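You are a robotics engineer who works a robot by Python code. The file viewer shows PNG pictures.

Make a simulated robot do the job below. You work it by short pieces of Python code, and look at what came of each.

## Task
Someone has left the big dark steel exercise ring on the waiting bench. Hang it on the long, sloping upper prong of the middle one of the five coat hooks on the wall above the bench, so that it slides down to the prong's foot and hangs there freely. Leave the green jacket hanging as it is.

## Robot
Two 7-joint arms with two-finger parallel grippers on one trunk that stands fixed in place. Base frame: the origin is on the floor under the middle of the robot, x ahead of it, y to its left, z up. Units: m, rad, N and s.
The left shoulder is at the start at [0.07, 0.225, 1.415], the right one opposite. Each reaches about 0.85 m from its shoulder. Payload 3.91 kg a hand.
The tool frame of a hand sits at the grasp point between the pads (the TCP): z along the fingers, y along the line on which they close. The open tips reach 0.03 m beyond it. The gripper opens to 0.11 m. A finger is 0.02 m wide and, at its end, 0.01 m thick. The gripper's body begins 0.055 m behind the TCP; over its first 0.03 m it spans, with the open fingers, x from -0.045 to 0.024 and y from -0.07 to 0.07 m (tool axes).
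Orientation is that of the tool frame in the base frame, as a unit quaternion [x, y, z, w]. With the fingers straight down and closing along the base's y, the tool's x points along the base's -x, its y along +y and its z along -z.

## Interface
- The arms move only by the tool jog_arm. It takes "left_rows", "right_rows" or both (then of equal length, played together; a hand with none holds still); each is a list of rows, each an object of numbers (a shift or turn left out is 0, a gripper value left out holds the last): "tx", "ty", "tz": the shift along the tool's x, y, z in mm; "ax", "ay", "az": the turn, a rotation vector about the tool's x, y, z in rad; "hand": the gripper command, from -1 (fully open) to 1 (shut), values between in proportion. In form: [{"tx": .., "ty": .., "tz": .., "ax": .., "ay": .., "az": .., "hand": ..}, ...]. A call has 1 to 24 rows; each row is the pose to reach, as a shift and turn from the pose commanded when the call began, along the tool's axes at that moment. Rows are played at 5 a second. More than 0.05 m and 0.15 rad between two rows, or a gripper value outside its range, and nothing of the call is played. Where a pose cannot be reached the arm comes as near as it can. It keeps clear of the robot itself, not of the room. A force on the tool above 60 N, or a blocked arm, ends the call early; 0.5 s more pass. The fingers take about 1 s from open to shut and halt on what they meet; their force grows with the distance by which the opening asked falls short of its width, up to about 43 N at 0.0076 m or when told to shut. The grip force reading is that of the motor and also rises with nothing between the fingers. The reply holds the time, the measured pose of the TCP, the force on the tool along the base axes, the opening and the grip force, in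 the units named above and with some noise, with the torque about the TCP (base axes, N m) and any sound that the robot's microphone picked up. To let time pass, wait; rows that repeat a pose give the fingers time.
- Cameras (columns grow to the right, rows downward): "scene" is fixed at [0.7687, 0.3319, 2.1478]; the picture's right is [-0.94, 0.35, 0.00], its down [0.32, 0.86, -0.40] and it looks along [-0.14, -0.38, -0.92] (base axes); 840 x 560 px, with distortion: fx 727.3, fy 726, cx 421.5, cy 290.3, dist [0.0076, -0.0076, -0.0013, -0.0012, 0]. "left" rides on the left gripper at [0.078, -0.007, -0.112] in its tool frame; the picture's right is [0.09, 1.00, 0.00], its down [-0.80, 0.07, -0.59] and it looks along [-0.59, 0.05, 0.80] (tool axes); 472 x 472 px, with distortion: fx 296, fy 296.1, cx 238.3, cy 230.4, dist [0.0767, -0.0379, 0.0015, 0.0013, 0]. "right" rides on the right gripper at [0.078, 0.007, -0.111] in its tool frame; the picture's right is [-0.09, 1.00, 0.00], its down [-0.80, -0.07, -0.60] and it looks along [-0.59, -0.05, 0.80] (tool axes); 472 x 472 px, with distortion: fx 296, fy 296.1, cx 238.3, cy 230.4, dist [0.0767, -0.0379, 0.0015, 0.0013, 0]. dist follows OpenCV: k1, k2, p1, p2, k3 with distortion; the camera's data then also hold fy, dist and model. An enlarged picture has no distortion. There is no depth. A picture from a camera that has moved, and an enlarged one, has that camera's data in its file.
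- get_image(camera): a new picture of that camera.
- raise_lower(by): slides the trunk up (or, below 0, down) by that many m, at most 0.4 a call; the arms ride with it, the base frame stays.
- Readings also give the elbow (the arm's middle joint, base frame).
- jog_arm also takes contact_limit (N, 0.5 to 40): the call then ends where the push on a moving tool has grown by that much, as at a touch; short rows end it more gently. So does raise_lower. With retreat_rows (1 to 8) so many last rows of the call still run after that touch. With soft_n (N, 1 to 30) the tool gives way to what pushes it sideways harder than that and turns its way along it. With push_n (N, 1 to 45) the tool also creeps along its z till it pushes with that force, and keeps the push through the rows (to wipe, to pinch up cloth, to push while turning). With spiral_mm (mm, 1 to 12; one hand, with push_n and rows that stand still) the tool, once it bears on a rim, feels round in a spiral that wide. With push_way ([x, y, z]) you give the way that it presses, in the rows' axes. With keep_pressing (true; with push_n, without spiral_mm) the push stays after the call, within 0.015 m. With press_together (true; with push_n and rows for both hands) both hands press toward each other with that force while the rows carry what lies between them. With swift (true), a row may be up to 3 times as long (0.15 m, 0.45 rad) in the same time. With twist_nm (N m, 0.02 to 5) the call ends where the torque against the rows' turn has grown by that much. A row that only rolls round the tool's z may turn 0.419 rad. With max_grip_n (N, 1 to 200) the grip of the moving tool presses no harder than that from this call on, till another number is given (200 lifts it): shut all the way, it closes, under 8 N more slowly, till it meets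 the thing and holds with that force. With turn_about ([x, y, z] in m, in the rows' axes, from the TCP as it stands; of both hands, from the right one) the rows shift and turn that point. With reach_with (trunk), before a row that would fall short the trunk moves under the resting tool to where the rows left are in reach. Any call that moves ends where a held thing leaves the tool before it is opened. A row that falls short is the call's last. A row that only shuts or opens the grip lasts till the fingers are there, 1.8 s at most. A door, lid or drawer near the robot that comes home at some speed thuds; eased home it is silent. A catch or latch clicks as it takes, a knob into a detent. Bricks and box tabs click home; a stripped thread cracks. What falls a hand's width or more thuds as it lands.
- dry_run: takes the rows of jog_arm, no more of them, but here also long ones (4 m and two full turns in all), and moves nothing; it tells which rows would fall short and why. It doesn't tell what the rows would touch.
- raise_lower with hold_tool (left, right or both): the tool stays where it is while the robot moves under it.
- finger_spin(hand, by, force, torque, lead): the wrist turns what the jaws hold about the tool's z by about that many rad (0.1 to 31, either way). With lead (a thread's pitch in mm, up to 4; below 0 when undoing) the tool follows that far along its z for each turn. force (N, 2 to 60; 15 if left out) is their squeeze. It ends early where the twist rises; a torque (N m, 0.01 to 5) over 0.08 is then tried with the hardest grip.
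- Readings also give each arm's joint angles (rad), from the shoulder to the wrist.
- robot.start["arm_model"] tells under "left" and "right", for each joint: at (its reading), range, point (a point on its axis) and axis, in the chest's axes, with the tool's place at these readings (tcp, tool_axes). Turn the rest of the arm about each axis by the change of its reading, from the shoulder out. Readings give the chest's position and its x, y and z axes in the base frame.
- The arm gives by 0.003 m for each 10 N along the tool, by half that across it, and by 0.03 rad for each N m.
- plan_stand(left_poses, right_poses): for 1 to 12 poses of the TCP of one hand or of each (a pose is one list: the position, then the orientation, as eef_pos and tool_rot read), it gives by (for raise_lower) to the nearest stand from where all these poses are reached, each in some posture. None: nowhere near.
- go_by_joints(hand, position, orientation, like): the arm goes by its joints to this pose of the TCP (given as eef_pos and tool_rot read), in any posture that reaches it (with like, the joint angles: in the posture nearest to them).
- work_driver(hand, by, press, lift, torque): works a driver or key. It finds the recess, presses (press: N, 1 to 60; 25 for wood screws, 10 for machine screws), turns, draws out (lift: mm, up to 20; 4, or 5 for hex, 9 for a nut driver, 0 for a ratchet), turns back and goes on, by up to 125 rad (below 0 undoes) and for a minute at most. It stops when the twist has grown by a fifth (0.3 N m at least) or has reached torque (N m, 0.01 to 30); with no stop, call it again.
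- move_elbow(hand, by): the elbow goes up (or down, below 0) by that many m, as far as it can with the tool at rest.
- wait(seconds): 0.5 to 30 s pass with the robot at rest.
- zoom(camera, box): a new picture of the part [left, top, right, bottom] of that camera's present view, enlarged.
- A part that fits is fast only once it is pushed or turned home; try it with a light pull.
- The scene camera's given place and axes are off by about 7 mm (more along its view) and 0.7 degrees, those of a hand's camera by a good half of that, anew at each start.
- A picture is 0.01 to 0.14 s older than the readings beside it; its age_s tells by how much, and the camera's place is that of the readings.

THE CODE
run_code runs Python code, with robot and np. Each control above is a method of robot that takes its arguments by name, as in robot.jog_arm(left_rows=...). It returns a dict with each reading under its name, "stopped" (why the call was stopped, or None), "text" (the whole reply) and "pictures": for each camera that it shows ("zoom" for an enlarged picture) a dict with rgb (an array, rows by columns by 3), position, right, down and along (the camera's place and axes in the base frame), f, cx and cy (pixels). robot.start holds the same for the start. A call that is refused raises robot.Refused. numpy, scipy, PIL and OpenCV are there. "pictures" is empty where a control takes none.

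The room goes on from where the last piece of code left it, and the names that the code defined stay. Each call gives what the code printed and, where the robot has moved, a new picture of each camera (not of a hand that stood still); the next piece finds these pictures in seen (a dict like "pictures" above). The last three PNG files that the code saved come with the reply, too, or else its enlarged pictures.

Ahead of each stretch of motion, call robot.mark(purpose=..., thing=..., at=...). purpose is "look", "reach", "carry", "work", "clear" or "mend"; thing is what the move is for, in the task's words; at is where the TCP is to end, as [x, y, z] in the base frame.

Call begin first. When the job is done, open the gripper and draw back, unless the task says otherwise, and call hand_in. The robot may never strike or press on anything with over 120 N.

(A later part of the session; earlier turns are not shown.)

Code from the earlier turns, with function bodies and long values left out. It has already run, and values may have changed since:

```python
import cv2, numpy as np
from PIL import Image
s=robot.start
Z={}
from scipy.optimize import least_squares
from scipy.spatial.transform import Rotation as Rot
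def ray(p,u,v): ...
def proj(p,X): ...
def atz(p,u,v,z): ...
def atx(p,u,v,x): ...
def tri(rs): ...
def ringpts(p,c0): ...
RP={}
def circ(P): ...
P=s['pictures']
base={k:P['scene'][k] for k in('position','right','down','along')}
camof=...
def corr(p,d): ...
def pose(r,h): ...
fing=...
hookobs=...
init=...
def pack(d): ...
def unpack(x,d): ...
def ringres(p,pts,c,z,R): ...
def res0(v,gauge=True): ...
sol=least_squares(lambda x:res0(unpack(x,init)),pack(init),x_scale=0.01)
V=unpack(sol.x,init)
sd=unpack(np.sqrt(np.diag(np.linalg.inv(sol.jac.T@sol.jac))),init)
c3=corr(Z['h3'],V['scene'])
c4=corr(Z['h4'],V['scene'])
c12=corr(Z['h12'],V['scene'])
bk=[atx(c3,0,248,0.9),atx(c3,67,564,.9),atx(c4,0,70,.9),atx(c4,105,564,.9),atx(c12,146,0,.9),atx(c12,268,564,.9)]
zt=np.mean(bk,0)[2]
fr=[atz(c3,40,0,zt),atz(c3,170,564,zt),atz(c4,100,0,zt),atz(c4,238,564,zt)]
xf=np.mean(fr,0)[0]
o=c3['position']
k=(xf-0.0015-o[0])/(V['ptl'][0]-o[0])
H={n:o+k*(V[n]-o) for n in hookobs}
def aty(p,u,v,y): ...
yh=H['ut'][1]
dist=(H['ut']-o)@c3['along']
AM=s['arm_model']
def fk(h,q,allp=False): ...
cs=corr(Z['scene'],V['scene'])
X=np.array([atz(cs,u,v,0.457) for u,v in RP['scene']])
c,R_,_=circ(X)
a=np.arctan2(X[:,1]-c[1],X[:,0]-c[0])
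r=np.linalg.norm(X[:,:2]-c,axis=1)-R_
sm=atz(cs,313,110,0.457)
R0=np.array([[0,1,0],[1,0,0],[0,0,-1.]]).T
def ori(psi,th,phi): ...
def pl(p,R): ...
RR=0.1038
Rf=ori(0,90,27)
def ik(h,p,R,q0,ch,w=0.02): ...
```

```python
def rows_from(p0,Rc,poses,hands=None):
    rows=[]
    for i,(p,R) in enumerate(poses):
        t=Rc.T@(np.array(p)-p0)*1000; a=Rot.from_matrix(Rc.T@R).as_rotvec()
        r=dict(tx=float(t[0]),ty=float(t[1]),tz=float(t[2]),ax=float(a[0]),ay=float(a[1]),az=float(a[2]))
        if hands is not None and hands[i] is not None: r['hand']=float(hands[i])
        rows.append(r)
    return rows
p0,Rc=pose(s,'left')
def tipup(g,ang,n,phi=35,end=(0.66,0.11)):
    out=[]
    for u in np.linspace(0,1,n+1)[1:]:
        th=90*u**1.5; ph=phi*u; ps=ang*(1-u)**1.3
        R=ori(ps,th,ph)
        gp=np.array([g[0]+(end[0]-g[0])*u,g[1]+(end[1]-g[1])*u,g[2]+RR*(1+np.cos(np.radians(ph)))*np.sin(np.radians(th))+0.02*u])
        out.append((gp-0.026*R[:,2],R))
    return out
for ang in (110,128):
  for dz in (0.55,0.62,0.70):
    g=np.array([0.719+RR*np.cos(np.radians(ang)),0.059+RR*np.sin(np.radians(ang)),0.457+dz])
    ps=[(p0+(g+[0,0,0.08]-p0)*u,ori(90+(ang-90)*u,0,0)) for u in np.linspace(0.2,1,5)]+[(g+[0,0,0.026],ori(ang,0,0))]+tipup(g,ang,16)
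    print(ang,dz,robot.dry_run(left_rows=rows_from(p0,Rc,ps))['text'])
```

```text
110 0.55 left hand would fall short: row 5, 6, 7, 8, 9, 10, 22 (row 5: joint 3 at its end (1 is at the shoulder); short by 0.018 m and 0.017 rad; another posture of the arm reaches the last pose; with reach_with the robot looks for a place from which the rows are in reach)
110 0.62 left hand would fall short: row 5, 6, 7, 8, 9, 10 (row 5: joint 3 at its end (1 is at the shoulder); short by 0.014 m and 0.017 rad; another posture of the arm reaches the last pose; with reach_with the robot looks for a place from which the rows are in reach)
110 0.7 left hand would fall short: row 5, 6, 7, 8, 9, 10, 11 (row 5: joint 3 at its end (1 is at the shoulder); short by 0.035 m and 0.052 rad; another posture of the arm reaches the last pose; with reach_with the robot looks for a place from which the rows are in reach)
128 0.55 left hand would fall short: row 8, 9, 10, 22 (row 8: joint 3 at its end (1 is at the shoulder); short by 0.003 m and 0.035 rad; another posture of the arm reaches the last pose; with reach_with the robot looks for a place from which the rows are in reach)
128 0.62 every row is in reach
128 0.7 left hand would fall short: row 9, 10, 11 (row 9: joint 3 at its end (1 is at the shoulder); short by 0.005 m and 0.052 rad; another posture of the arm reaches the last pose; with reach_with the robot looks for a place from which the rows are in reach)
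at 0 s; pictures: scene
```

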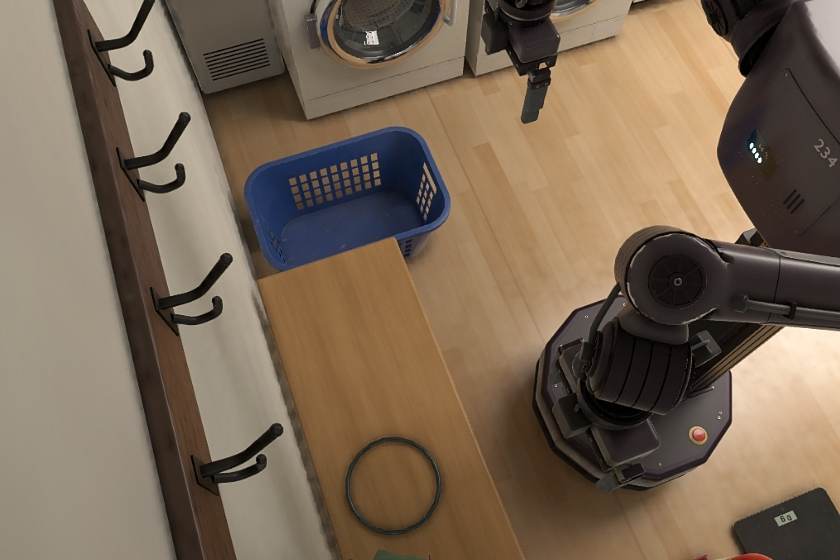

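```python
cl=corr(P['left'],V['left']);cr=corr(P['right'],V['right']);csn=corr(P['scene'],V['scene'])
print('jacket corner',tri([ray(cl,228,170),ray(cr,416,183)]))
print('jacket button',tri([ray(cl,250,148),ray(cr,455,173)]))
print('jacket button+scene',tri([ray(cl,250,148),ray(cr,455,173),ray(csn,430,558)]))
print('book top',tri([ray(cl,293,83),ray(cr,472,103)]),tri([ray(cl,282,141),ray(cr,455,157)]))
print('book foot',atz(cl,283,67,.452),atz(cl,275,119,.452))
print('jacket other edge',[atz(cl,303,143,z) for z in(0.8,0.9,1.0)])
```

```text
jacket corner (array([0.7863, 0.2186, 0.7996]), [np.float64(0.01682858624832674), np.float64(0.01682858624832698)])
jacket button (array([0.7162, 0.2634, 0.858 ]), [np.float64(0.0012373629140682392), np.float64(0.0012373629140680893)])
jacket button+scene (array([0.7136, 0.2605, 0.8632]), [np.float64(0.0027995111364522403), np.float64(0.0015102119886506926), np.float64(0.0019494089608410711)])
book top (array([0.6081, 0.3651, 0.6836]), [np.float64(0.001984998398787358), np.float64(0.001984998398787395)]) (array([0.7509, 0.3625, 0.6982]), [np.float64(3.423353206773102e-05), np.float64(3.423353206781919e-05)])
book foot [0.6042 0.3661 0.452 ] [0.7624 0.3678 0.452 ]
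jacket other edge [array([0.7158, 0.3972, 0.8   ]), array([0.6807, 0.3721, 0.9   ]), array([0.6455, 0.347 , 1.    ])]
at 0 s; pictures: none, as the robot has not moved
```

```python
robot.mark(purpose='reach',thing='steel exercise ring',at=[0.655,0.141,0.483])
r=robot.raise_lower(by=-0.4); print(r['stopped'])
r=robot.raise_lower(by=-0.22); print(r['text'])
last=r
```

```text
None
time_s: 8.7
left_eef_pos: [0.538, 0.2257, 0.7913]
left_tool_rot: [0.0, 1.0, 0.0, -0.001]
left_force: [-0.6, 0.4, -0.3]
left_ft_torque: [0.01, -0.04, 0.01]
left_width: 0.11
left_gripper_force: 0.0
left_joint angles: [2.541, 0.314, -2.461, 1.299, -1.463, 0.979, 2.178]
left_elbow: [0.2469, 0.3062, 1.0205]
right_eef_pos: [0.4278, -0.2261, 0.7929]
right_tool_rot: [0.0, 1.0, 0.0, -0.002]
right_force: [-0.1, 0.1, 0.2]
right_ft_torque: [-0.03, -0.01, 0.0]
right_width: 0.1102
right_gripper_force: 0.1
right_joint angles: [-0.333, 2.555, 0.773, 1.824, -1.452, 0.918, 2.447]
right_elbow: [0.1685, -0.3794, 1.0319]
trunk travel left (down, up): [-0.29, 0.65]
chest position: [0.0036, 0.0, 0.7948]
chest axes: [[1.0, 0.0, -0.0038], [0.0, 1.0, 0.0002], [0.0038, -0.0002, 1.0]]
at 9 s; pictures: scene, right, left
```

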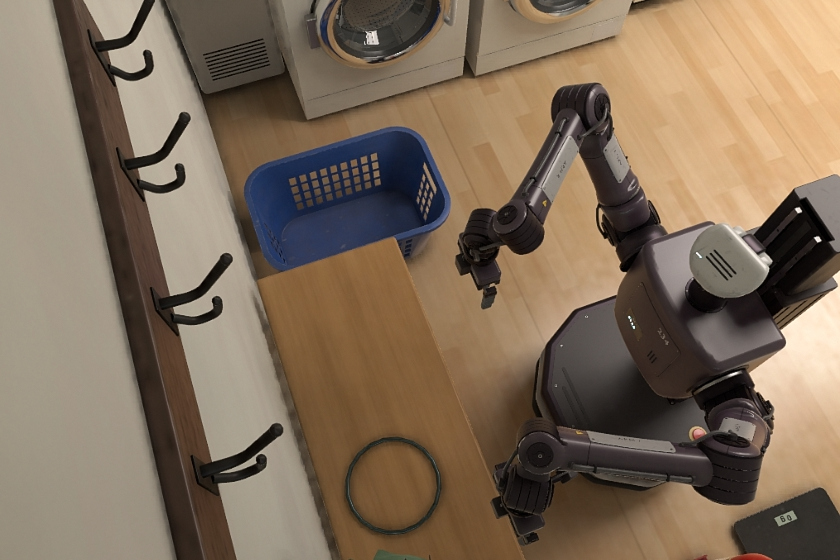

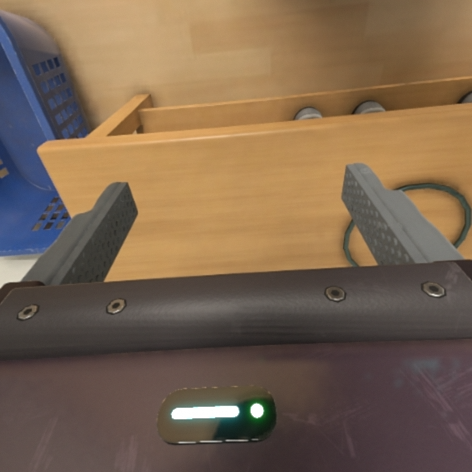

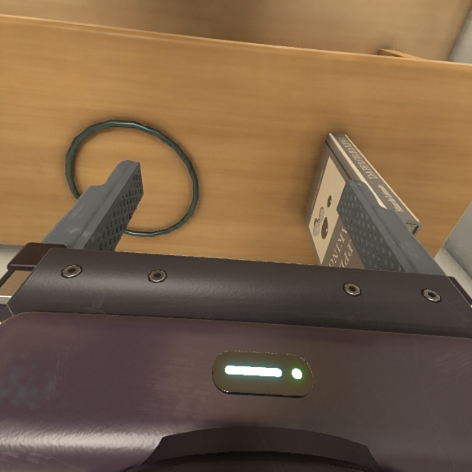

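```python
from scipy.ndimage import map_coordinates, gaussian_filter
Z['L2']=robot.zoom(camera='left',box=[55,100,215,260])['pictures']['zoom']; camof['L2']='left'
Z['R2']=robot.zoom(camera='right',box=[332,150,472,290])['pictures']['zoom']; camof['R2']='right'
def ringpts2(key,c,Rm,RR,search=0.014,save=None,n=180,thr=4):
    p=corr(Z[key],V[camof[key]]); im=Z[key]['rgb'].astype(float)
    g=gaussian_filter(im[...,1]-im[...,0],0.7); out=[];ws=[]
    for a in np.linspace(0,2*np.pi,n,endpoint=False):
        X=c+Rm@np.array([np.cos(a),np.sin(a),0])*RR; X2=c+Rm@np.array([np.cos(a+.01),np.sin(a+.01),0])*RR
        dep=(X-p['position'])@p['along']
        if dep<0.03: continue
        u,u2=proj(p,[X,X2]); t=(u2-u)/np.linalg.norm(u2-u); nn=np.array([-t[1],t[0]]); sc=p['f']/dep
        ss=np.arange(-search*sc,search*sc,0.25); U=u+ss[:,None]*nn
        if U.min()<1 or U[:,0].max()>im.shape[1]-2 or U[:,1].max()>im.shape[0]-2: continue
        pr=map_coordinates(g,[U[:,1],U[:,0]],order=1); m=pr>-thr
        if m[0] or m[-1] or m.sum()<4: continue
        w=np.ptp(ss[m])/sc
        if not 0.007<w<0.0125 or m.sum()*0.25/sc<0.85*w: continue
        out.append(u+nn*(ss[m].min()+ss[m].max())/2); ws.append(w)
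    out=np.array(out); print(key,len(out),np.median(ws))
    if save:
        I=Z[key]['rgb'].copy()
        for u in out: cv2.circle(I,(int(round(u[0])),int(round(u[1]))),1,(255,0,0),-1)
        Image.fromarray(I).save(save)
    return out
c0=np.array([*V['ring'][:2],V['zb'][0]+0.005])
for k in('L2','R2'): RP[k]=ringpts2(k,c0,np.eye(3),RR,save=k+'.png')
sol=least_squares(lambda x:res0(unpack(x,init)),pack(V),x_scale=0.01)
V=unpack(sol.x,init); sd=unpack(np.sqrt(np.diag(np.linalg.inv(sol.jac.T@sol.jac))),init)
print(sol.cost,len(sol.fun))
for k in ('scene','left','right','ring','zb','bench','tipz'): print(k,V[k],sd[k])
```

```text
L2 151 0.008029450646933854
R2 77 0.008135456236588358
33.21474745812444 293
scene [-0.0012  0.0004  0.0046  0.0065  0.0106 -0.0029] [0.0015 0.0014 0.0018 0.0009 0.0011 0.0015]
left [-0.0021  0.0026 -0.003  -0.0042 -0.0031 -0.0039] [0.0003 0.0006 0.0009 0.0005 0.0011 0.0014]
right [ 0.0026  0.0013  0.0039  0.0034 -0.0015 -0.0024] [0.0002 0.0006 0.0009 0.0005 0.0008 0.0011]
ring [0.7172 0.0577 0.1037] [0.0006 0.0005 0.0001]
zb [0.4506] [0.0011]
bench [ 0.4987  0.8742 -0.5464  0.6427] [0.001  0.001  0.0014 0.0018]
tipz [0.0302] [0.0009]
at 9 s; pictures: L2.png, R2.png
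```

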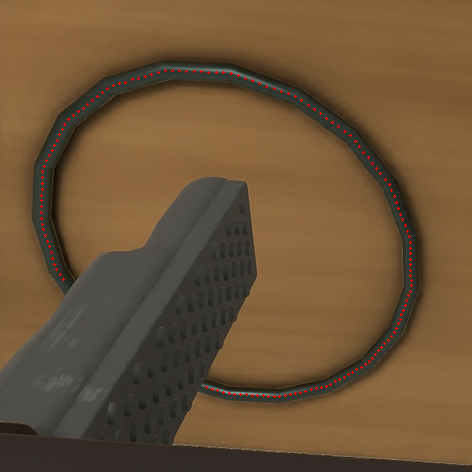

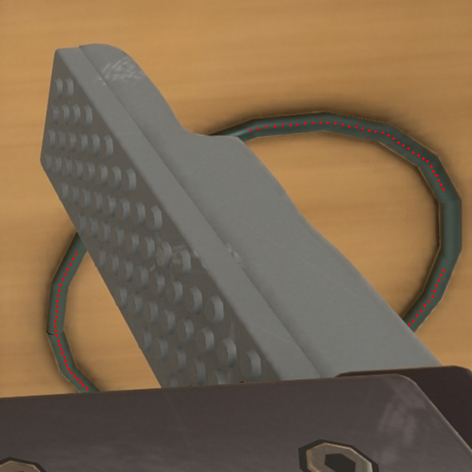

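```python
RR=0.1037; ang=128.
rad=np.array([np.cos(np.radians(ang)),np.sin(np.radians(ang)),0])
g=np.array([*V['ring'][:2],0.4548])+rad*(RR-0.0004)
def sm(u): return u*u*(3-2*u)
p0,Rc=pose(last,'left'); tgt=np.array([g[0],g[1],0.505])
us=np.linspace(0,1,15)[1:]; ps=[]
for u in us:
    a=sm(min(1,u/0.85)); p=p0+(tgt-p0)*np.array([a,a,sm(u)])
    ps.append((p,ori(90+(ang-90)*a,0,0)))
rows=rows_from(p0,Rc,ps,[-1+1.27*min(1,u/0.7) for u in us])
d=robot.dry_run(left_rows=rows)['text']; print(d)
if 'every row' in d:
    robot.mark(purpose='reach',thing='steel exercise ring',at=[float(g[0]),float(g[1]),0.481])
    last=robot.jog_arm(left_rows=rows); print(last['text'])
    p,R=pose(last,'left'); print(p-tgt,Rot.from_matrix(R@ori(ang,0,0).T).as_rotvec())
```

```text
every row is in reach
time_s: 12.6
left_eef_pos: [0.6545, 0.1393, 0.5049]
left_tool_rot: [-0.323, 0.946, -0.001, 0.0]
left_force: [0.6, -0.7, -0.1]
left_ft_torque: [0.0, -0.01, -0.03]
left_width: 0.0402
left_gripper_force: 0.0
left_joint angles: [1.695, 0.031, -2.222, 0.621, -1.262, 0.593, 2.876]
left_elbow: [0.3727, 0.2187, 0.8182]
right_eef_pos: [0.4282, -0.2258, 0.7913]
right_tool_rot: [0.0, 1.0, 0.0, -0.002]
right_force: [0.1, -0.5, -0.8]
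right_ft_torque: [0.0, -0.04, 0.0]
right_width: 0.1102
right_gripper_force: 0.1
right_joint angles: [-0.332, 2.555, 0.773, 1.824, -1.454, 0.92, 2.445]
right_elbow: [0.1653, -0.3798, 1.0329]
left joints allow a turn about the tool's z of: [6.109, -0.349]
trunk travel left (down, up): [-0.29, 0.65]
chest position: [0.004, -0.0008, 0.7934]
chest axes: [[1.0, 0.0, -0.0045], [0.0, 1.0, 0.0007], [0.0045, -0.0007, 1.0]]
[ 0.0008  0.0002 -0.0001] [-0.0019 -0.0007 -0.0052]
at 13 s; pictures: scene, left
```

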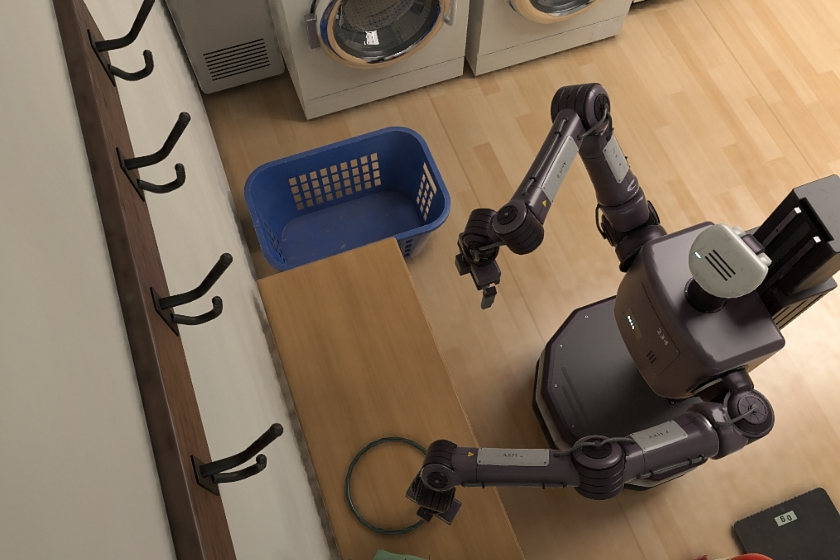

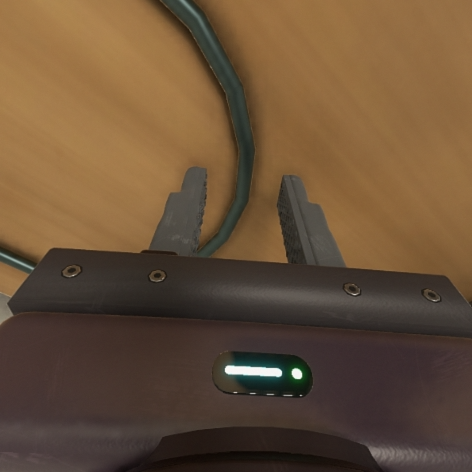

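```python
Z['L3']=robot.zoom(camera='left',box=[105,0,375,270])['pictures']['zoom']; camof['L3']='left'
c0=np.array([*V['ring'][:2],V['zb'][0]+0.005])
pts=ringpts2('L3',c0,np.eye(3),RR,search=0.009,n=360)
c=corr(Z['L3'],V['left']); I=Z['L3']['rgb'].copy()
for u in pts: cv2.circle(I,tuple(int(round(x)) for x in u),1,(255,0,0),-1)
Rg=ori(ang,0,0)
for dx in(-0.01,0,0.01):
    for dy in (-0.0045,0.0045):
        cv2.circle(I,tuple(int(round(x)) for x in proj(c,g+Rg@[dx,dy,0])[0]),2,(255,255,0),-1)
Image.fromarray(I).resize((944,944)).save('L3.png')
print(ringres(c,pts,c0[:2],c0[2],RR)*1000)
```

```text
L3 83 0.008026169201358868
[-3.2604  2.7716  2.7096  2.6478  2.6417  2.8004  2.9556  3.1073  3.3096
  3.5613  3.6488  3.4183  3.1388  2.8635  2.6945  2.5782  2.463   2.2492
  2.236   2.1731  2.2566  2.2414  2.3696  2.4476  2.5711  2.6921  2.9973
  3.0658  2.8564  2.6037  2.3539  2.152   1.9521  1.843   1.6906  1.5833
  1.5201  1.5002  1.5227  1.5442  1.607   1.7103  1.8533  1.9937  2.1728
  2.2668  2.0739  1.7615  1.4925  1.2663  1.082   0.8993  0.8359  0.6948
  0.5937  0.6084  0.6605  0.6734  0.7232  0.809   0.8931  1.0858  1.275
  1.3523  1.0323  0.7162  0.4752  0.2725  0.0374 -0.1251 -0.2509 -0.3749
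 -0.4632 -0.4492 -0.5022 -0.455  -0.4415 -0.3956 -0.1889 -0.1138  0.0551
  0.1267 -0.1143]
at 13 s; pictures: L3.png
```

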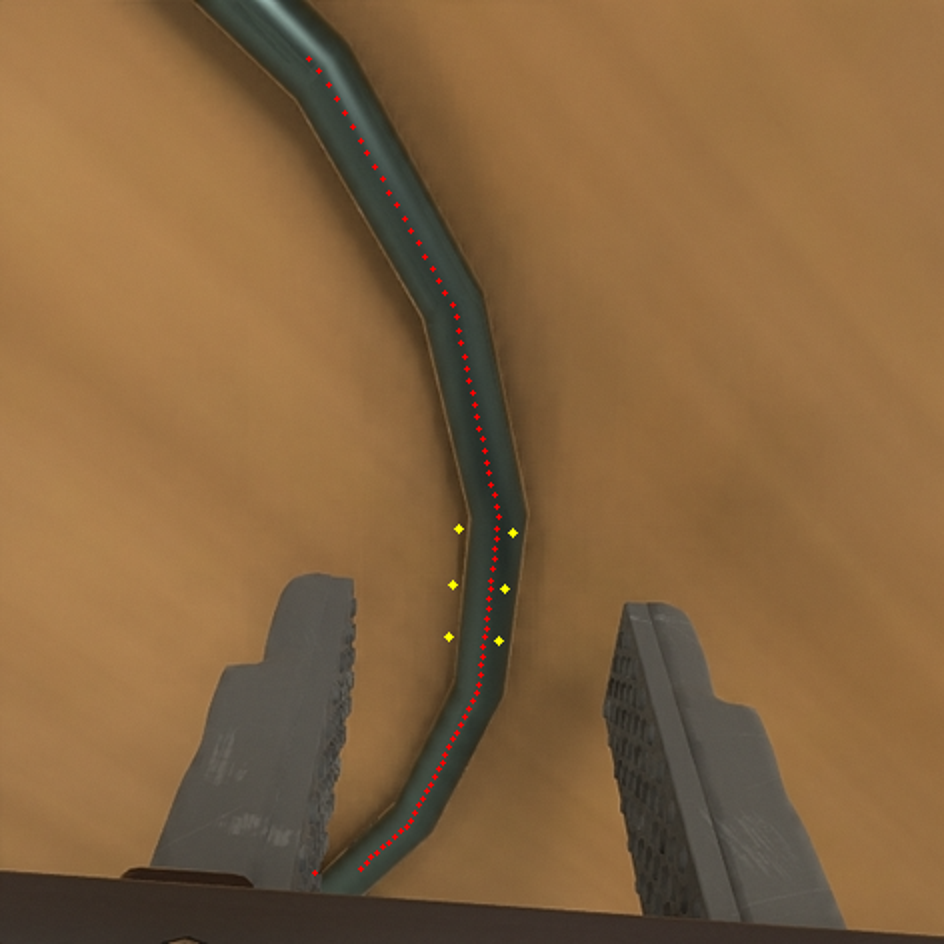

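```python
g2=g+Rg@[-0.0025,0.0019,0]
p0,Rc=pose(last,'left')
zs=[0.500,0.495,0.490,0.486,0.484]+list(np.arange(0.483,0.4755,-0.0007))
rows=rows_from(p0,Rc,[(np.array([g2[0],g2[1],z]),Rg) for z in zs])
robot.mark(purpose='reach',thing='steel exercise ring',at=[float(g2[0]),float(g2[1]),0.480])
last=robot.jog_arm(left_rows=rows,contact_limit=3); print(last['text'])
p,R=pose(last,'left'); print(p-g2,Rot.from_matrix(R@Rg.T).as_rotvec())
```

```text
time_s: 15.7
left_eef_pos: [0.6537, 0.1425, 0.4796]
left_tool_rot: [-0.328, 0.945, 0.0, 0.0]
left_force: [-0.3, 0.3, 0.2]
left_ft_torque: [0.01, -0.03, -0.02]
left_width: 0.0402
left_gripper_force: 0.1
left_joint angles: [1.627, 0.014, -2.194, 0.546, -1.262, 0.555, 2.843]
left_elbow: [0.3717, 0.2138, 0.8003]
right_eef_pos: [0.4283, -0.2258, 0.7913]
right_tool_rot: [0.0, 1.0, 0.0, -0.002]
right_force: [0.3, -0.3, 0.4]
right_ft_torque: [0.0, -0.01, 0.0]
right_width: 0.1102
right_gripper_force: 0.0
right_joint angles: [-0.332, 2.555, 0.773, 1.826, -1.452, 0.918, 2.447]
right_elbow: [0.1653, -0.3798, 1.0329]
left joints allow a turn about the tool's z of: [6.109, -0.349]
trunk travel left (down, up): [-0.289, 0.651]
chest position: [0.004, -0.0008, 0.7936]
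chest axes: [[1.0, 0.0, -0.0045], [0.0, 1.0, 0.0007], [0.0045, -0.0007, 1.0]]
stopped in row 13 (left hand): the force on the tool changed by as much as was asked; the commanded pose now lies on the row's line, as far along as the tool got
[-0.0008  0.0003  0.0248] [0.     0.     0.0049]
at 16 s; pictures: scene, left
```

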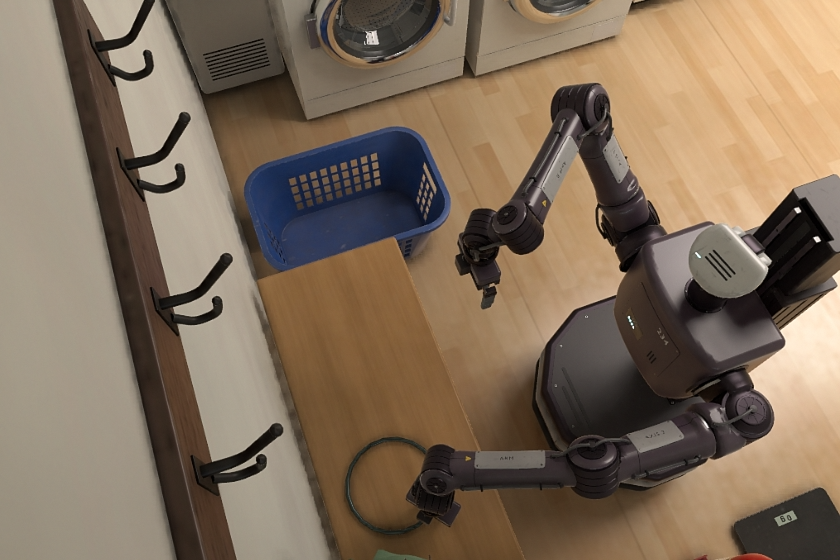

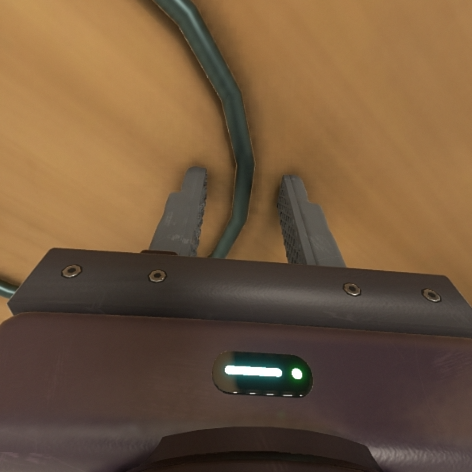

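```python
last=robot.jog_arm(left_rows=[dict(hand=1)]); print(last['text'])
Z['L4']=robot.zoom(camera='left',box=[175,120,315,260])['pictures']['zoom']; camof['L4']='left'
```

```text
time_s: 16.6
left_eef_pos: [0.6538, 0.1426, 0.4798]
left_tool_rot: [-0.328, 0.945, 0.0, -0.001]
left_force: [-0.1, 1.0, 0.3]
left_mean force: [0.15, 0.06, -0.02]
left_ft_torque: [-0.03, 0.01, -0.04]
left_width: 0.0087
left_gripper_force: 42.9
left_joint angles: [1.625, 0.01, -2.199, 0.541, -1.264, 0.559, 2.841]
left_elbow: [0.3687, 0.2107, 0.7973]
right_eef_pos: [0.4283, -0.2258, 0.7913]
right_tool_rot: [0.0, 1.0, 0.0, -0.002]
right_force: [-0.3, -0.9, -0.4]
right_mean force: [-0.1, -0.23, -0.03]
right_ft_torque: [0.01, -0.01, -0.04]
right_width: 0.1102
right_gripper_force: 0.0
right_joint angles: [-0.332, 2.555, 0.773, 1.826, -1.452, 0.918, 2.447]
right_elbow: [0.1653, -0.3798, 1.0329]
left joints allow a turn about the tool's z of: [6.109, -0.349]
trunk travel left (down, up): [-0.289, 0.651]
chest position: [0.004, -0.0008, 0.7936]
chest axes: [[1.0, 0.0, -0.0045], [0.0, 1.0, 0.0007], [0.0045, -0.0007, 1.0]]
at 17 s; pictures: scene, left, 045_zoom.png
```

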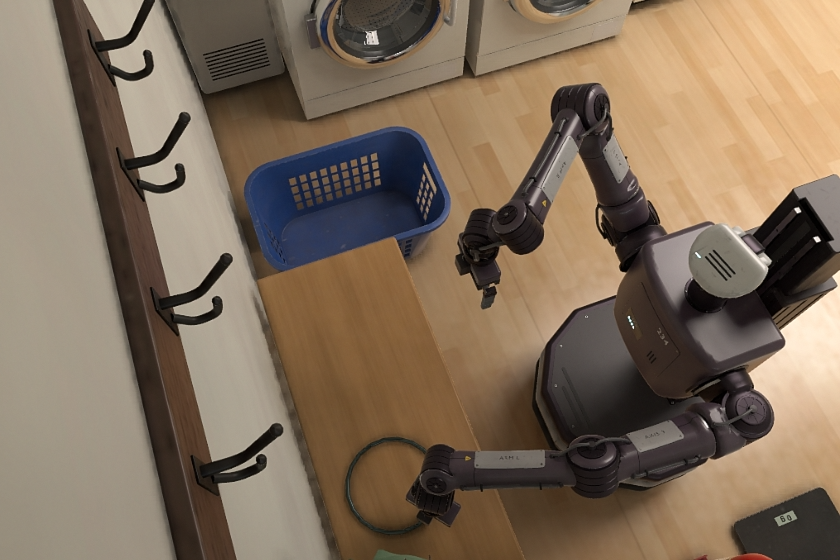

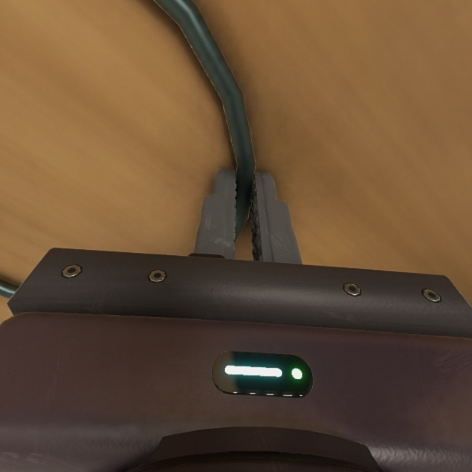

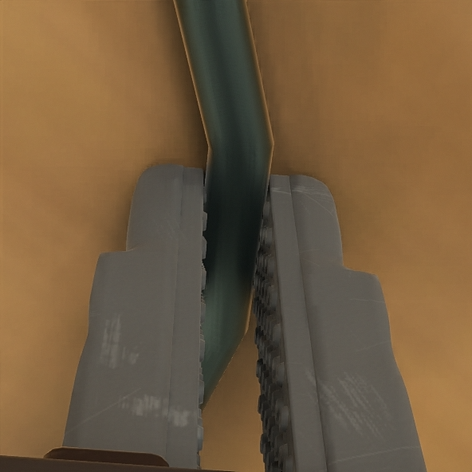

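```python
p0,Rc=pose(last,'left'); ZT=0.0255
gp0=p0+ZT*Rc[:,2]; a0=np.degrees(np.arctan2(Rc[1,1],Rc[0,1])); PHI=35.
def trap(n,k=3):
    v=np.ones(n); v[:k]=np.linspace(0,1,k+2)[1:-1]; v[-k:]=v[:k][::-1]; return np.cumsum(v)/v.sum()
ps=[]
for u in trap(24,2):
    th=90*u**1.4; ph=PHI*u; R=ori(a0*(1-u)**1.25,th,ph)
    gp=np.array([gp0[0]-0.012*np.sin(np.pi*min(1,u/0.8)),gp0[1]+(0.107-gp0[1])*sm(u),gp0[2]+RR*(1+np.cos(np.radians(ph)))*np.sin(np.radians(th))+0.002+0.012*u+0.03*u**6])
    ps.append((gp-ZT*R[:,2],R))
pp=[(p0,Rc)]+ps
print(np.array([[np.linalg.norm(b[0]-a[0]),Rot.from_matrix(a[1].T@b[1]).magnitude()] for a,b in zip(pp,pp[1:])]).T)
rows=rows_from(p0,Rc,ps); d=robot.dry_run(left_rows=rows)['text']; print(d)
if 'every row' in d:
    robot.mark(purpose='carry',thing='steel exercise ring',at=[float(x) for x in ps[-1][0]])
    last=robot.jog_arm(left_rows=rows); print(last['text'])
    Z['L5']=robot.zoom(camera='left',box=[175,120,315,260])['pictures']['zoom']; camof['L5']='left'
```

```text
[[0.0032 0.004  0.0079 0.0095 0.0107 0.0116 0.0122 0.0127 0.0129 0.013
  0.0129 0.0126 0.0121 0.0115 0.0107 0.0099 0.009  0.0081 0.0073 0.0065
  0.0058 0.0052 0.0032 0.0015]
 [0.0333 0.0676 0.103  0.1045 0.1058 0.1069 0.108  0.1091 0.1102 0.1113
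  0.1124 0.1136 0.1147 0.1158 0.1169 0.118  0.1189 0.1196 0.1201 0.1201
  0.1195 0.1178 0.0763 0.0364]]
every row is in reach
time_s: 22.5
left_eef_pos: [0.6287, 0.1039, 0.6865]
left_tool_rot: [0.328, 0.626, 0.326, 0.627]
left_force: [-1.1, 0.1, -1.5]
left_ft_torque: [0.06, 0.0, 0.02]
left_width: 0.0087
left_gripper_force: 42.6
left_joint angles: [2.231, 0.23, -2.506, 1.953, -0.67, -1.22, 2.182]
left_elbow: [0.3138, 0.2812, 0.9627]
right_eef_pos: [0.4284, -0.2257, 0.7912]
right_tool_rot: [0.0, 1.0, 0.0, -0.002]
right_force: [0.5, 0.0, -0.1]
right_ft_torque: [0.0, 0.0, -0.01]
right_width: 0.1102
right_gripper_force: 0.0
right_joint angles: [-0.332, 2.557, 0.773, 1.822, -1.454, 0.92, 2.443]
right_elbow: [0.1712, -0.3801, 1.0339]
left joints allow a turn about the tool's z of: [5.411, -4.189]
trunk travel left (down, up): [-0.289, 0.651]
chest position: [0.0037, -0.0008, 0.7931]
chest axes: [[1.0, 0.0, -0.0042], [0.0, 1.0, 0.0006], [0.0042, -0.0006, 1.0]]
at 23 s; pictures: scene, left, 049_zoom.png
```

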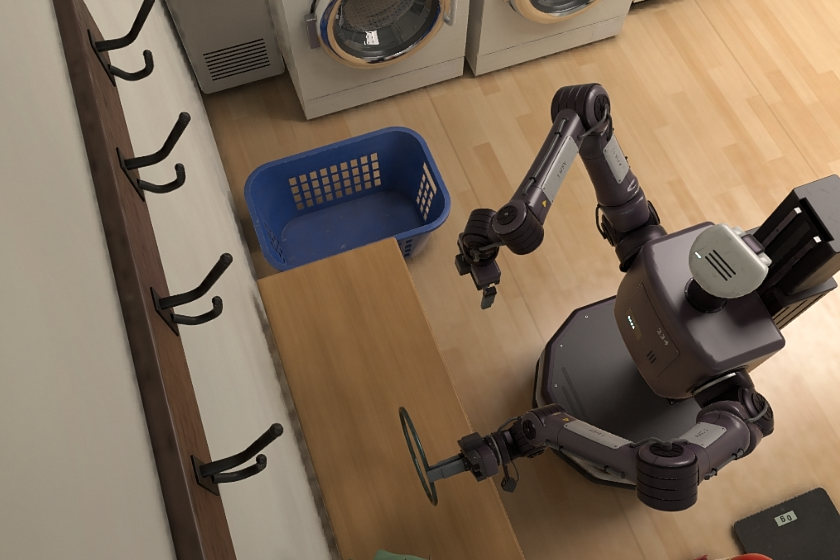

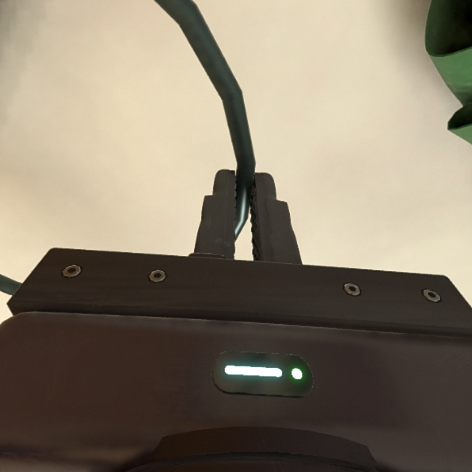

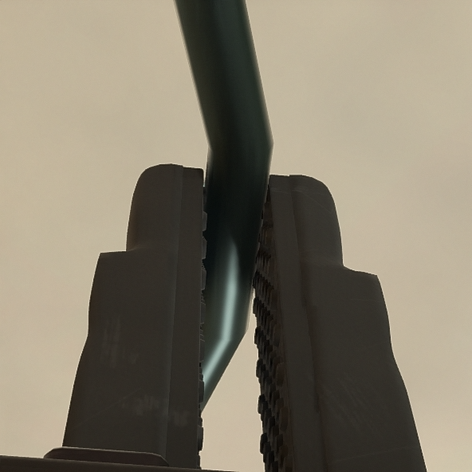

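```python
robot.mark(purpose='carry',thing='steel exercise ring',at=[0.835,0.106,1.597])
last=robot.raise_lower(by=0.4); print(last['stopped'],last['left_width'])
if last['stopped'] is None:
    last=robot.raise_lower(by=0.24); print(last['text'])
```

```text
None 0.0087
time_s: 31.4
left_eef_pos: [0.6276, 0.1043, 1.3254]
left_tool_rot: [0.328, 0.626, 0.326, 0.627]
left_force: [-0.3, 0.4, -1.5]
left_ft_torque: [0.09, 0.06, 0.0]
left_width: 0.0087
left_gripper_force: 43.1
left_joint angles: [2.229, 0.234, -2.503, 1.958, -0.677, -1.225, 2.185]
left_elbow: [0.3138, 0.2861, 1.6014]
right_eef_pos: [0.4295, -0.2268, 1.4313]
right_tool_rot: [0.0, 1.0, 0.0, -0.002]
right_force: [0.7, 0.0, -0.2]
right_ft_torque: [-0.01, 0.01, 0.0]
right_width: 0.1102
right_gripper_force: 0.1
right_joint angles: [-0.33, 2.552, 0.773, 1.831, -1.452, 0.918, 2.45]
right_elbow: [0.1634, -0.3804, 1.6749]
trunk travel left (down, up): [-0.929, 0.011]
chest position: [0.0068, -0.0002, 1.4344]
chest axes: [[1.0, 0.0, -0.0044], [0.0, 1.0, 0.0007], [0.0044, -0.0007, 1.0]]
at 31 s; pictures: scene, right, left
```

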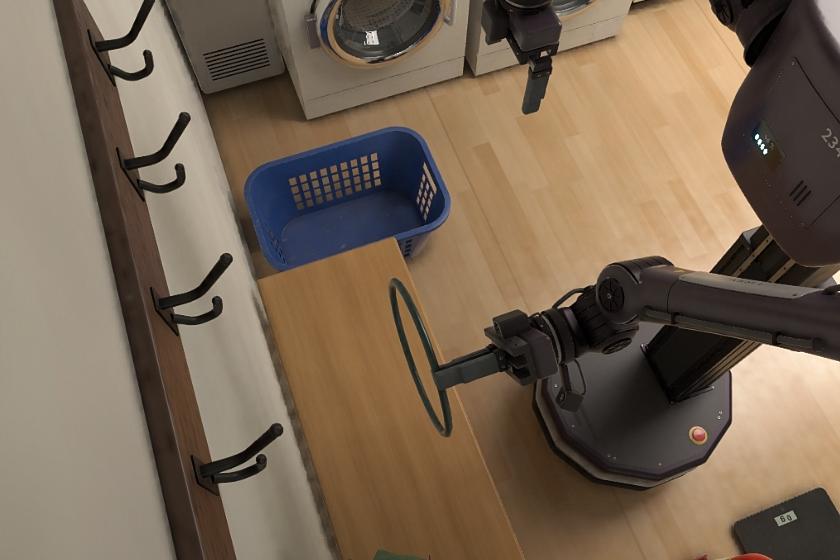

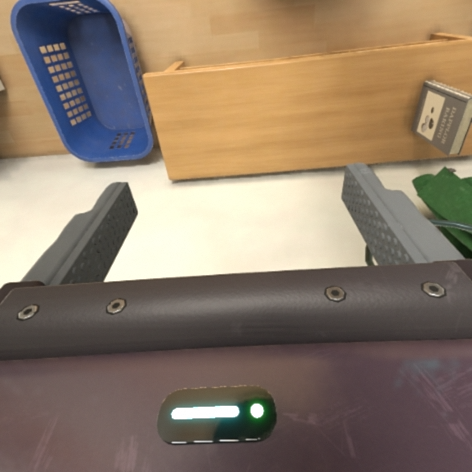

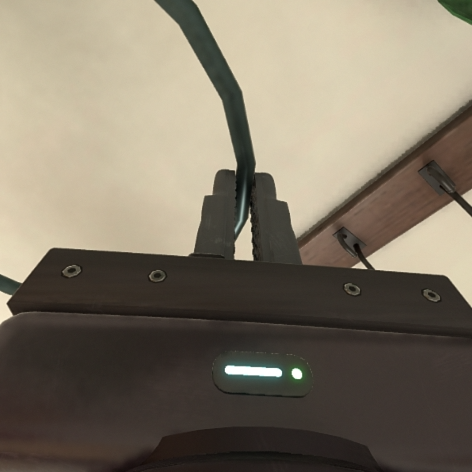

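```python
Z['L6']=robot.zoom(camera='left',box=[312,130,472,290])['pictures']['zoom']; camof['L6']='left'
Z['S6']=robot.zoom(camera='scene',box=[320,265,590,446])['pictures']['zoom']; camof['S6']='scene'
pose6=pose(last,'left')
def overlay(key,pts,name,sc=1,col=(255,255,0)):
    c=corr(Z[key],V[camof[key]]); I=cv2.resize(Z[key]['rgb'],None,fx=sc,fy=sc,interpolation=cv2.INTER_CUBIC)
    for u in proj(c,np.array(pts)):
        if np.abs(u).max()<5000: cv2.circle(I,tuple(int(round((x+.5)*sc-.5)) for x in u),2,col,-1)
    Image.fromarray(I).save(name)
def ringmodel(p,R,n=40):
    a=np.linspace(0,2*np.pi,n,endpoint=False); return p+(np.c_[RR*np.cos(a),RR*np.sin(a)-RR+0.0004,ZT+0*a])@R.T
overlay('L6',[H[n]+[0,0.1405*i,0] for n in H for i in(0,1)],'a.png',2)
overlay('S6',ringmodel(*pose6),'b.png')
```

```text
at 31 s; pictures: a.png, b.png
```

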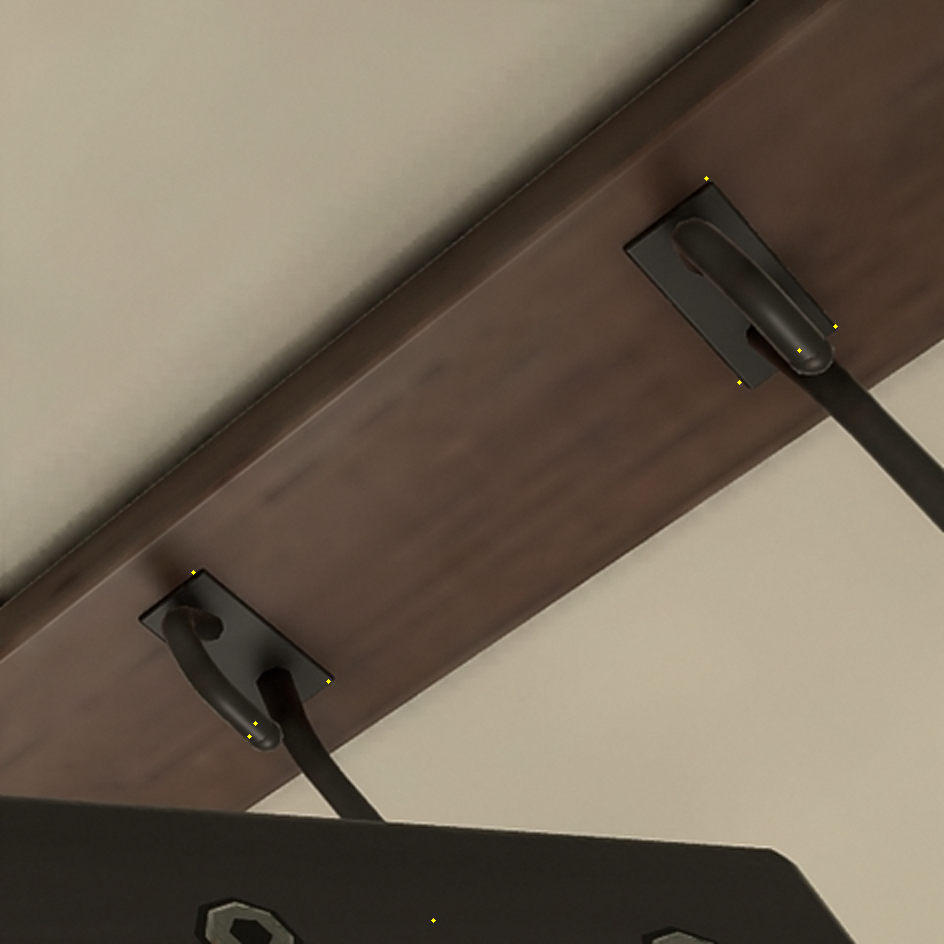

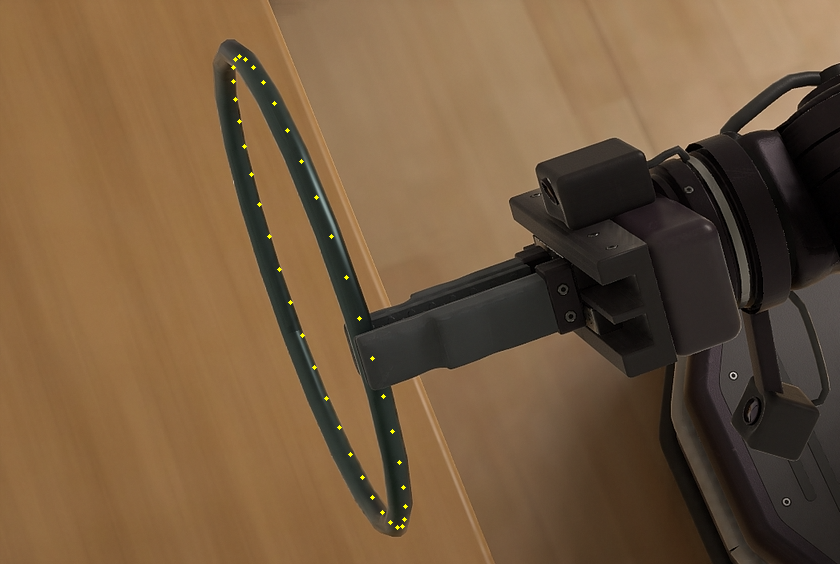

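```python
Rf=ori(0,90,PHI); cT=np.array([0,-RR+0.0004,ZT])
def tcp_for(c,R=Rf): return np.array(c)-R@cT
p0,Rc=pose(last,'left'); tgt=tcp_for([0.755,0.049,1.570]); print(tgt)
ps=[]
for u in trap(15,3):
    ps.append((p0+(tgt-p0)*np.array([u**1.4,u,1-(1-u)**1.4]),Rf))
rest=[(tcp_for(c),Rf) for c in ([0.80,0.049,1.570],[0.83,0.049,1.566],[0.85,0.049,1.55],[0.865,0.049,1.53],[0.87,0.049,1.51])]
d=robot.dry_run(left_rows=rows_from(p0,Rc,ps+rest))['text']; print(d)
if 'every row' in d:
    robot.mark(purpose='carry',thing='steel exercise ring',at=[0.835,0.106,1.597])
    last=robot.jog_arm(left_rows=rows_from(p0,Rc,ps)); print(last['text'])
```

```text
[0.7295 0.1083 1.6546]
every row is in reach
time_s: 35.6
left_eef_pos: [0.7278, 0.1097, 1.6573]
left_tool_rot: [0.324, 0.627, 0.33, 0.627]
left_force: [-0.8, 0.0, -1.4]
left_ft_torque: [0.08, 0.03, -0.01]
left_width: 0.0087
left_gripper_force: 42.7
left_joint angles: [2.471, 0.38, -2.114, 1.377, -0.667, -0.478, 1.562]
left_elbow: [0.2548, 0.3197, 1.6513]
right_eef_pos: [0.4289, -0.2251, 1.4303]
right_tool_rot: [0.0, 1.0, 0.0, -0.002]
right_force: [-0.8, -0.9, 0.6]
right_ft_torque: [-0.04, 0.01, 0.02]
right_width: 0.1102
right_gripper_force: 0.0
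right_joint angles: [-0.328, 2.55, 0.775, 1.834, -1.452, 0.916, 2.452]
right_elbow: [0.1657, -0.3817, 1.6756]
left joints allow a turn about the tool's z of: [4.887, -4.538]
trunk travel left (down, up): [-0.929, 0.011]
chest position: [0.0063, -0.0005, 1.435]
chest axes: [[1.0, 0.0, -0.0042], [0.0, 1.0, 0.0005], [0.0042, -0.0005, 1.0]]
at 36 s; pictures: scene, left
```

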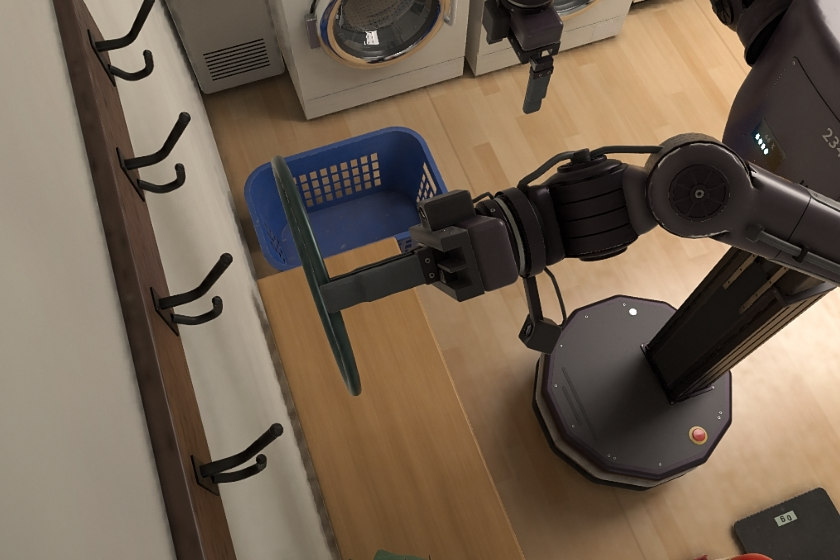

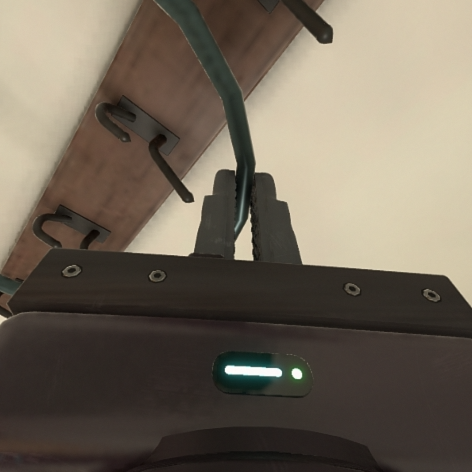

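```python
Z['L7']=robot.zoom(camera='left',box=[82,82,212,212])['pictures']['zoom']; camof['L7']='left'
Z['S7']=robot.zoom(camera='scene',box=[110,145,500,407])['pictures']['zoom']; camof['S7']='scene'
pose7=pose(last,'left')
prong=np.array([[0.8797,0.0468,1.6088],[0.8683,0.0468,1.6067],[0.8564,0.0468,1.6058],[0.8498,0.0468,1.6076],[0.8443,0.0468,1.6127],[0.8295,0.0468,1.6312]])
overlay('L7',[H[n] for n in H]+list(prong),'a.png',2)
overlay('S7',ringmodel(*pose7),'b.png')
```

```text
at 36 s; pictures: a.png, b.png
```

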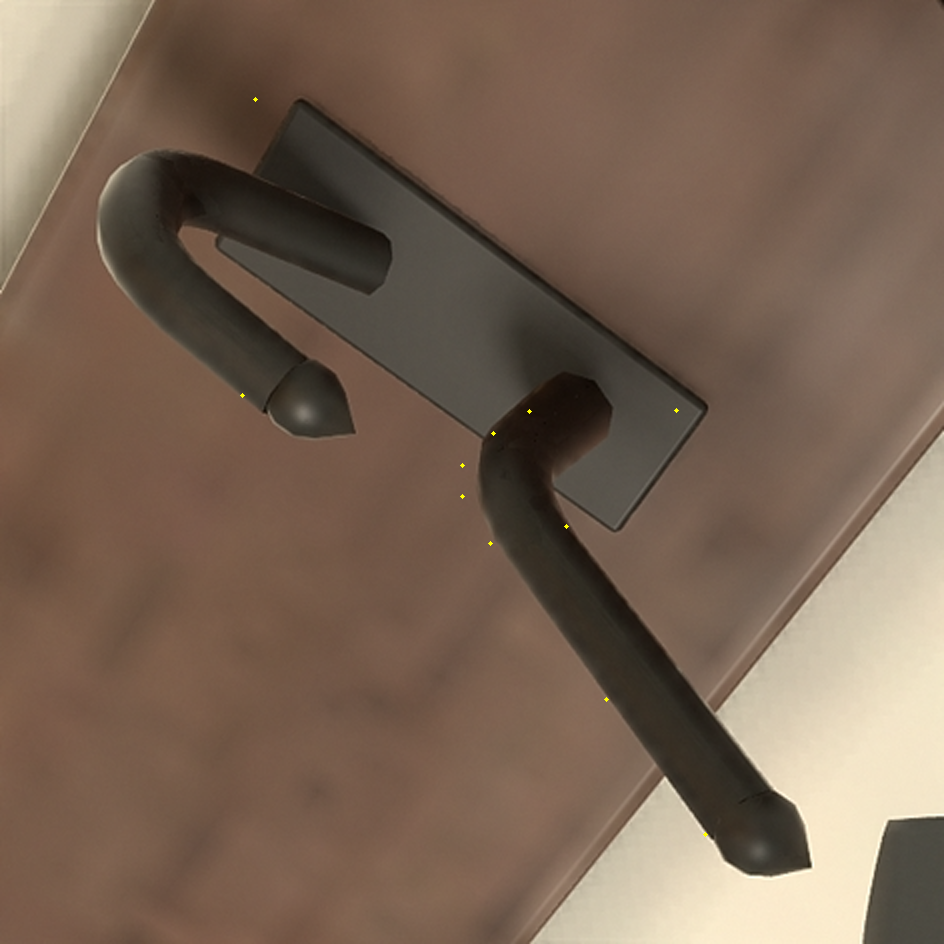

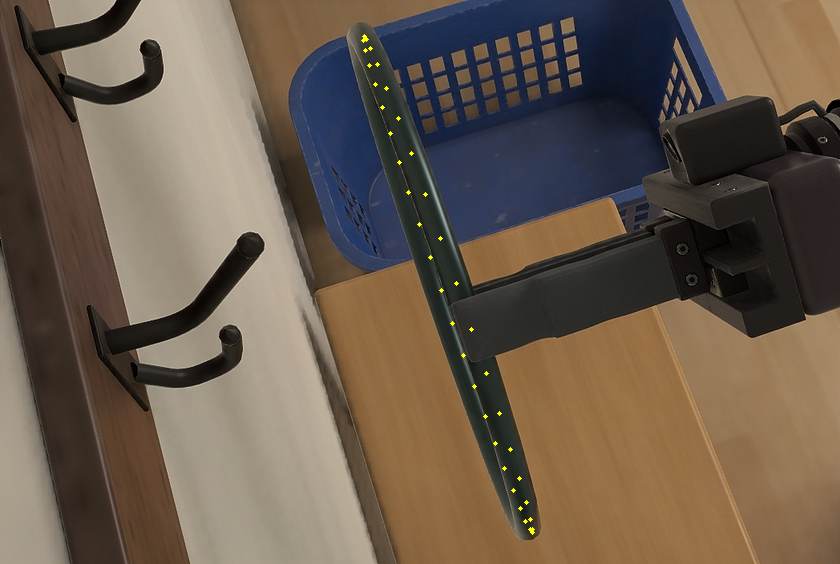

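```python
c7=corr(Z['L7'],V['left']);c6=corr(Z['L6'],V['left']);c3=corr(Z['h3'],V['scene'])
H2={}
for n,a,b,cc in [('ut',(765,835),(445,157),None),('lt',(312,400),(406,325),(266,735)),('ptl',(707,407),(163,364),(334,679)),('ptr',(618,531),(143,271),None),('pbl',(299,100),(252,466),(204,570)),('foot',(568,418),(180,339),(275,680)),('knee',(519,482),(330,294),None)]:
    rs=[ray(c7,a[0]/2,a[1]/2),ray(c3,*b)]+([ray(c6,cc[0]/2,cc[1]/2)] if cc else [])
    H2[n],e=tri(rs); print(n,H2[n],np.array(e))
yh=np.mean([H2['ut'][1],H2['foot'][1]])
for uv in [(180,339),(240,325),(300,308),(330,294),(350,275),(400,212),(445,157)]: print(uv,aty(c3,*uv,yh))
for uv in [(568,418),(535,445),(517,470),(525,515),(560,570),(660,705),(765,835)]: print(uv,aty(c7,uv[0]/2,uv[1]/2,yh))
```

```text
ut [0.8163 0.0507 1.6516] [0.0004 0.0004]
lt [0.8402 0.0498 1.5891] [0.0013 0.0012 0.0013]
ptl [0.8808 0.06   1.6249] [0.0012 0.0009 0.0011]
ptr [0.8794 0.0401 1.6259] [0.0004 0.0004]
pbl [0.8804 0.0601 1.5689] [0.0012 0.0011 0.0011]
foot [0.8793 0.0492 1.6121] [0.0009 0.0009 0.0012]
knee [0.8491 0.0512 1.6123] [0.0015 0.0015]
(180, 339) [0.878  0.05   1.6141]
(240, 325) [0.8668 0.05   1.612 ]
(300, 308) [0.855  0.05   1.6111]
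(330, 294) [0.8485 0.05   1.6129]
(350, 275) [0.8431 0.05   1.6179]
(400, 212) [0.8285 0.05   1.636 ]
(445, 157) [0.8162 0.05   1.651 ]
(568, 418) [0.8778 0.05   1.613 ]
(535, 445) [0.8657 0.05   1.6113]
(517, 470) [0.8572 0.05   1.6111]
(525, 515) [0.8488 0.05   1.6143]
(560, 570) [0.8425 0.05   1.6204]
(660, 705) [0.8295 0.05   1.6362]
(765, 835) [0.8185 0.05   1.6519]
at 36 s; pictures: none, as the robot has not moved
```

```python
from scipy.interpolate import PchipInterpolator
p0,Rc=pose(last,'left'); cnow=p0+Rc@cT; print(cnow)
W=np.array([cnow,[0.795,0.0505,1.574],[0.825,0.0505,1.571],[0.848,0.0505,1.555],[0.861,0.0505,1.537],[0.865,0.0505,1.524]])
L=np.r_[0,np.cumsum(np.linalg.norm(np.diff(W,axis=0),axis=1))]; f=PchipInterpolator(L/L[-1],W)
ps=[(tcp_for(f(u)),Rf) for u in trap(15,3)]
rows=rows_from(p0,Rc,ps); d=robot.dry_run(left_rows=rows)['text']; print(d)
if 'every row' in d:
    robot.mark(purpose='carry',thing='steel exercise ring',at=[0.840,0.110,1.602])
    last=robot.jog_arm(left_rows=rows); print(last['text'])
    p,R=pose(last,'left'); print(p+R@cT)
    Z['S8']=robot.zoom(camera='scene',box=[110,220,320,361])['pictures']['zoom']
    Z['L8']=robot.zoom(camera='left',box=[60,90,290,320])['pictures']['zoom']
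```

```text
[0.7541 0.0508 1.5727]
every row is in reach
time_s: 38.9
left_eef_pos: [0.8403, 0.1064, 1.6086]
left_tool_rot: [0.326, 0.627, 0.324, 0.628]
left_force: [0.0, -0.1, -0.9]
left_ft_torque: [0.08, 0.04, -0.02]
left_width: 0.0087
left_gripper_force: 43.4
left_joint angles: [2.175, 0.171, -2.162, 0.866, -0.426, -0.346, 1.407]
left_elbow: [0.3197, 0.2598, 1.5953]
right_eef_pos: [0.4289, -0.2252, 1.4303]
right_tool_rot: [0.0, 1.0, 0.0, -0.002]
right_force: [0.5, -0.4, 0.0]
right_ft_torque: [-0.01, 0.02, 0.01]
right_width: 0.1102
right_gripper_force: 0.0
right_joint angles: [-0.325, 2.548, 0.775, 1.836, -1.452, 0.918, 2.452]
right_elbow: [0.1657, -0.3817, 1.6756]
left joints allow a turn about the tool's z of: [4.712, -4.363]
trunk travel left (down, up): [-0.929, 0.011]
chest position: [0.0071, -0.0004, 1.4345]
chest axes: [[1.0, 0.0, -0.0047], [0.0, 1.0, 0.0005], [0.0047, -0.0005, 1.0]]
[0.8656 0.0467 1.5242]
at 39 s; pictures: scene, left, 063_zoom.png, 064_zoom.png
```

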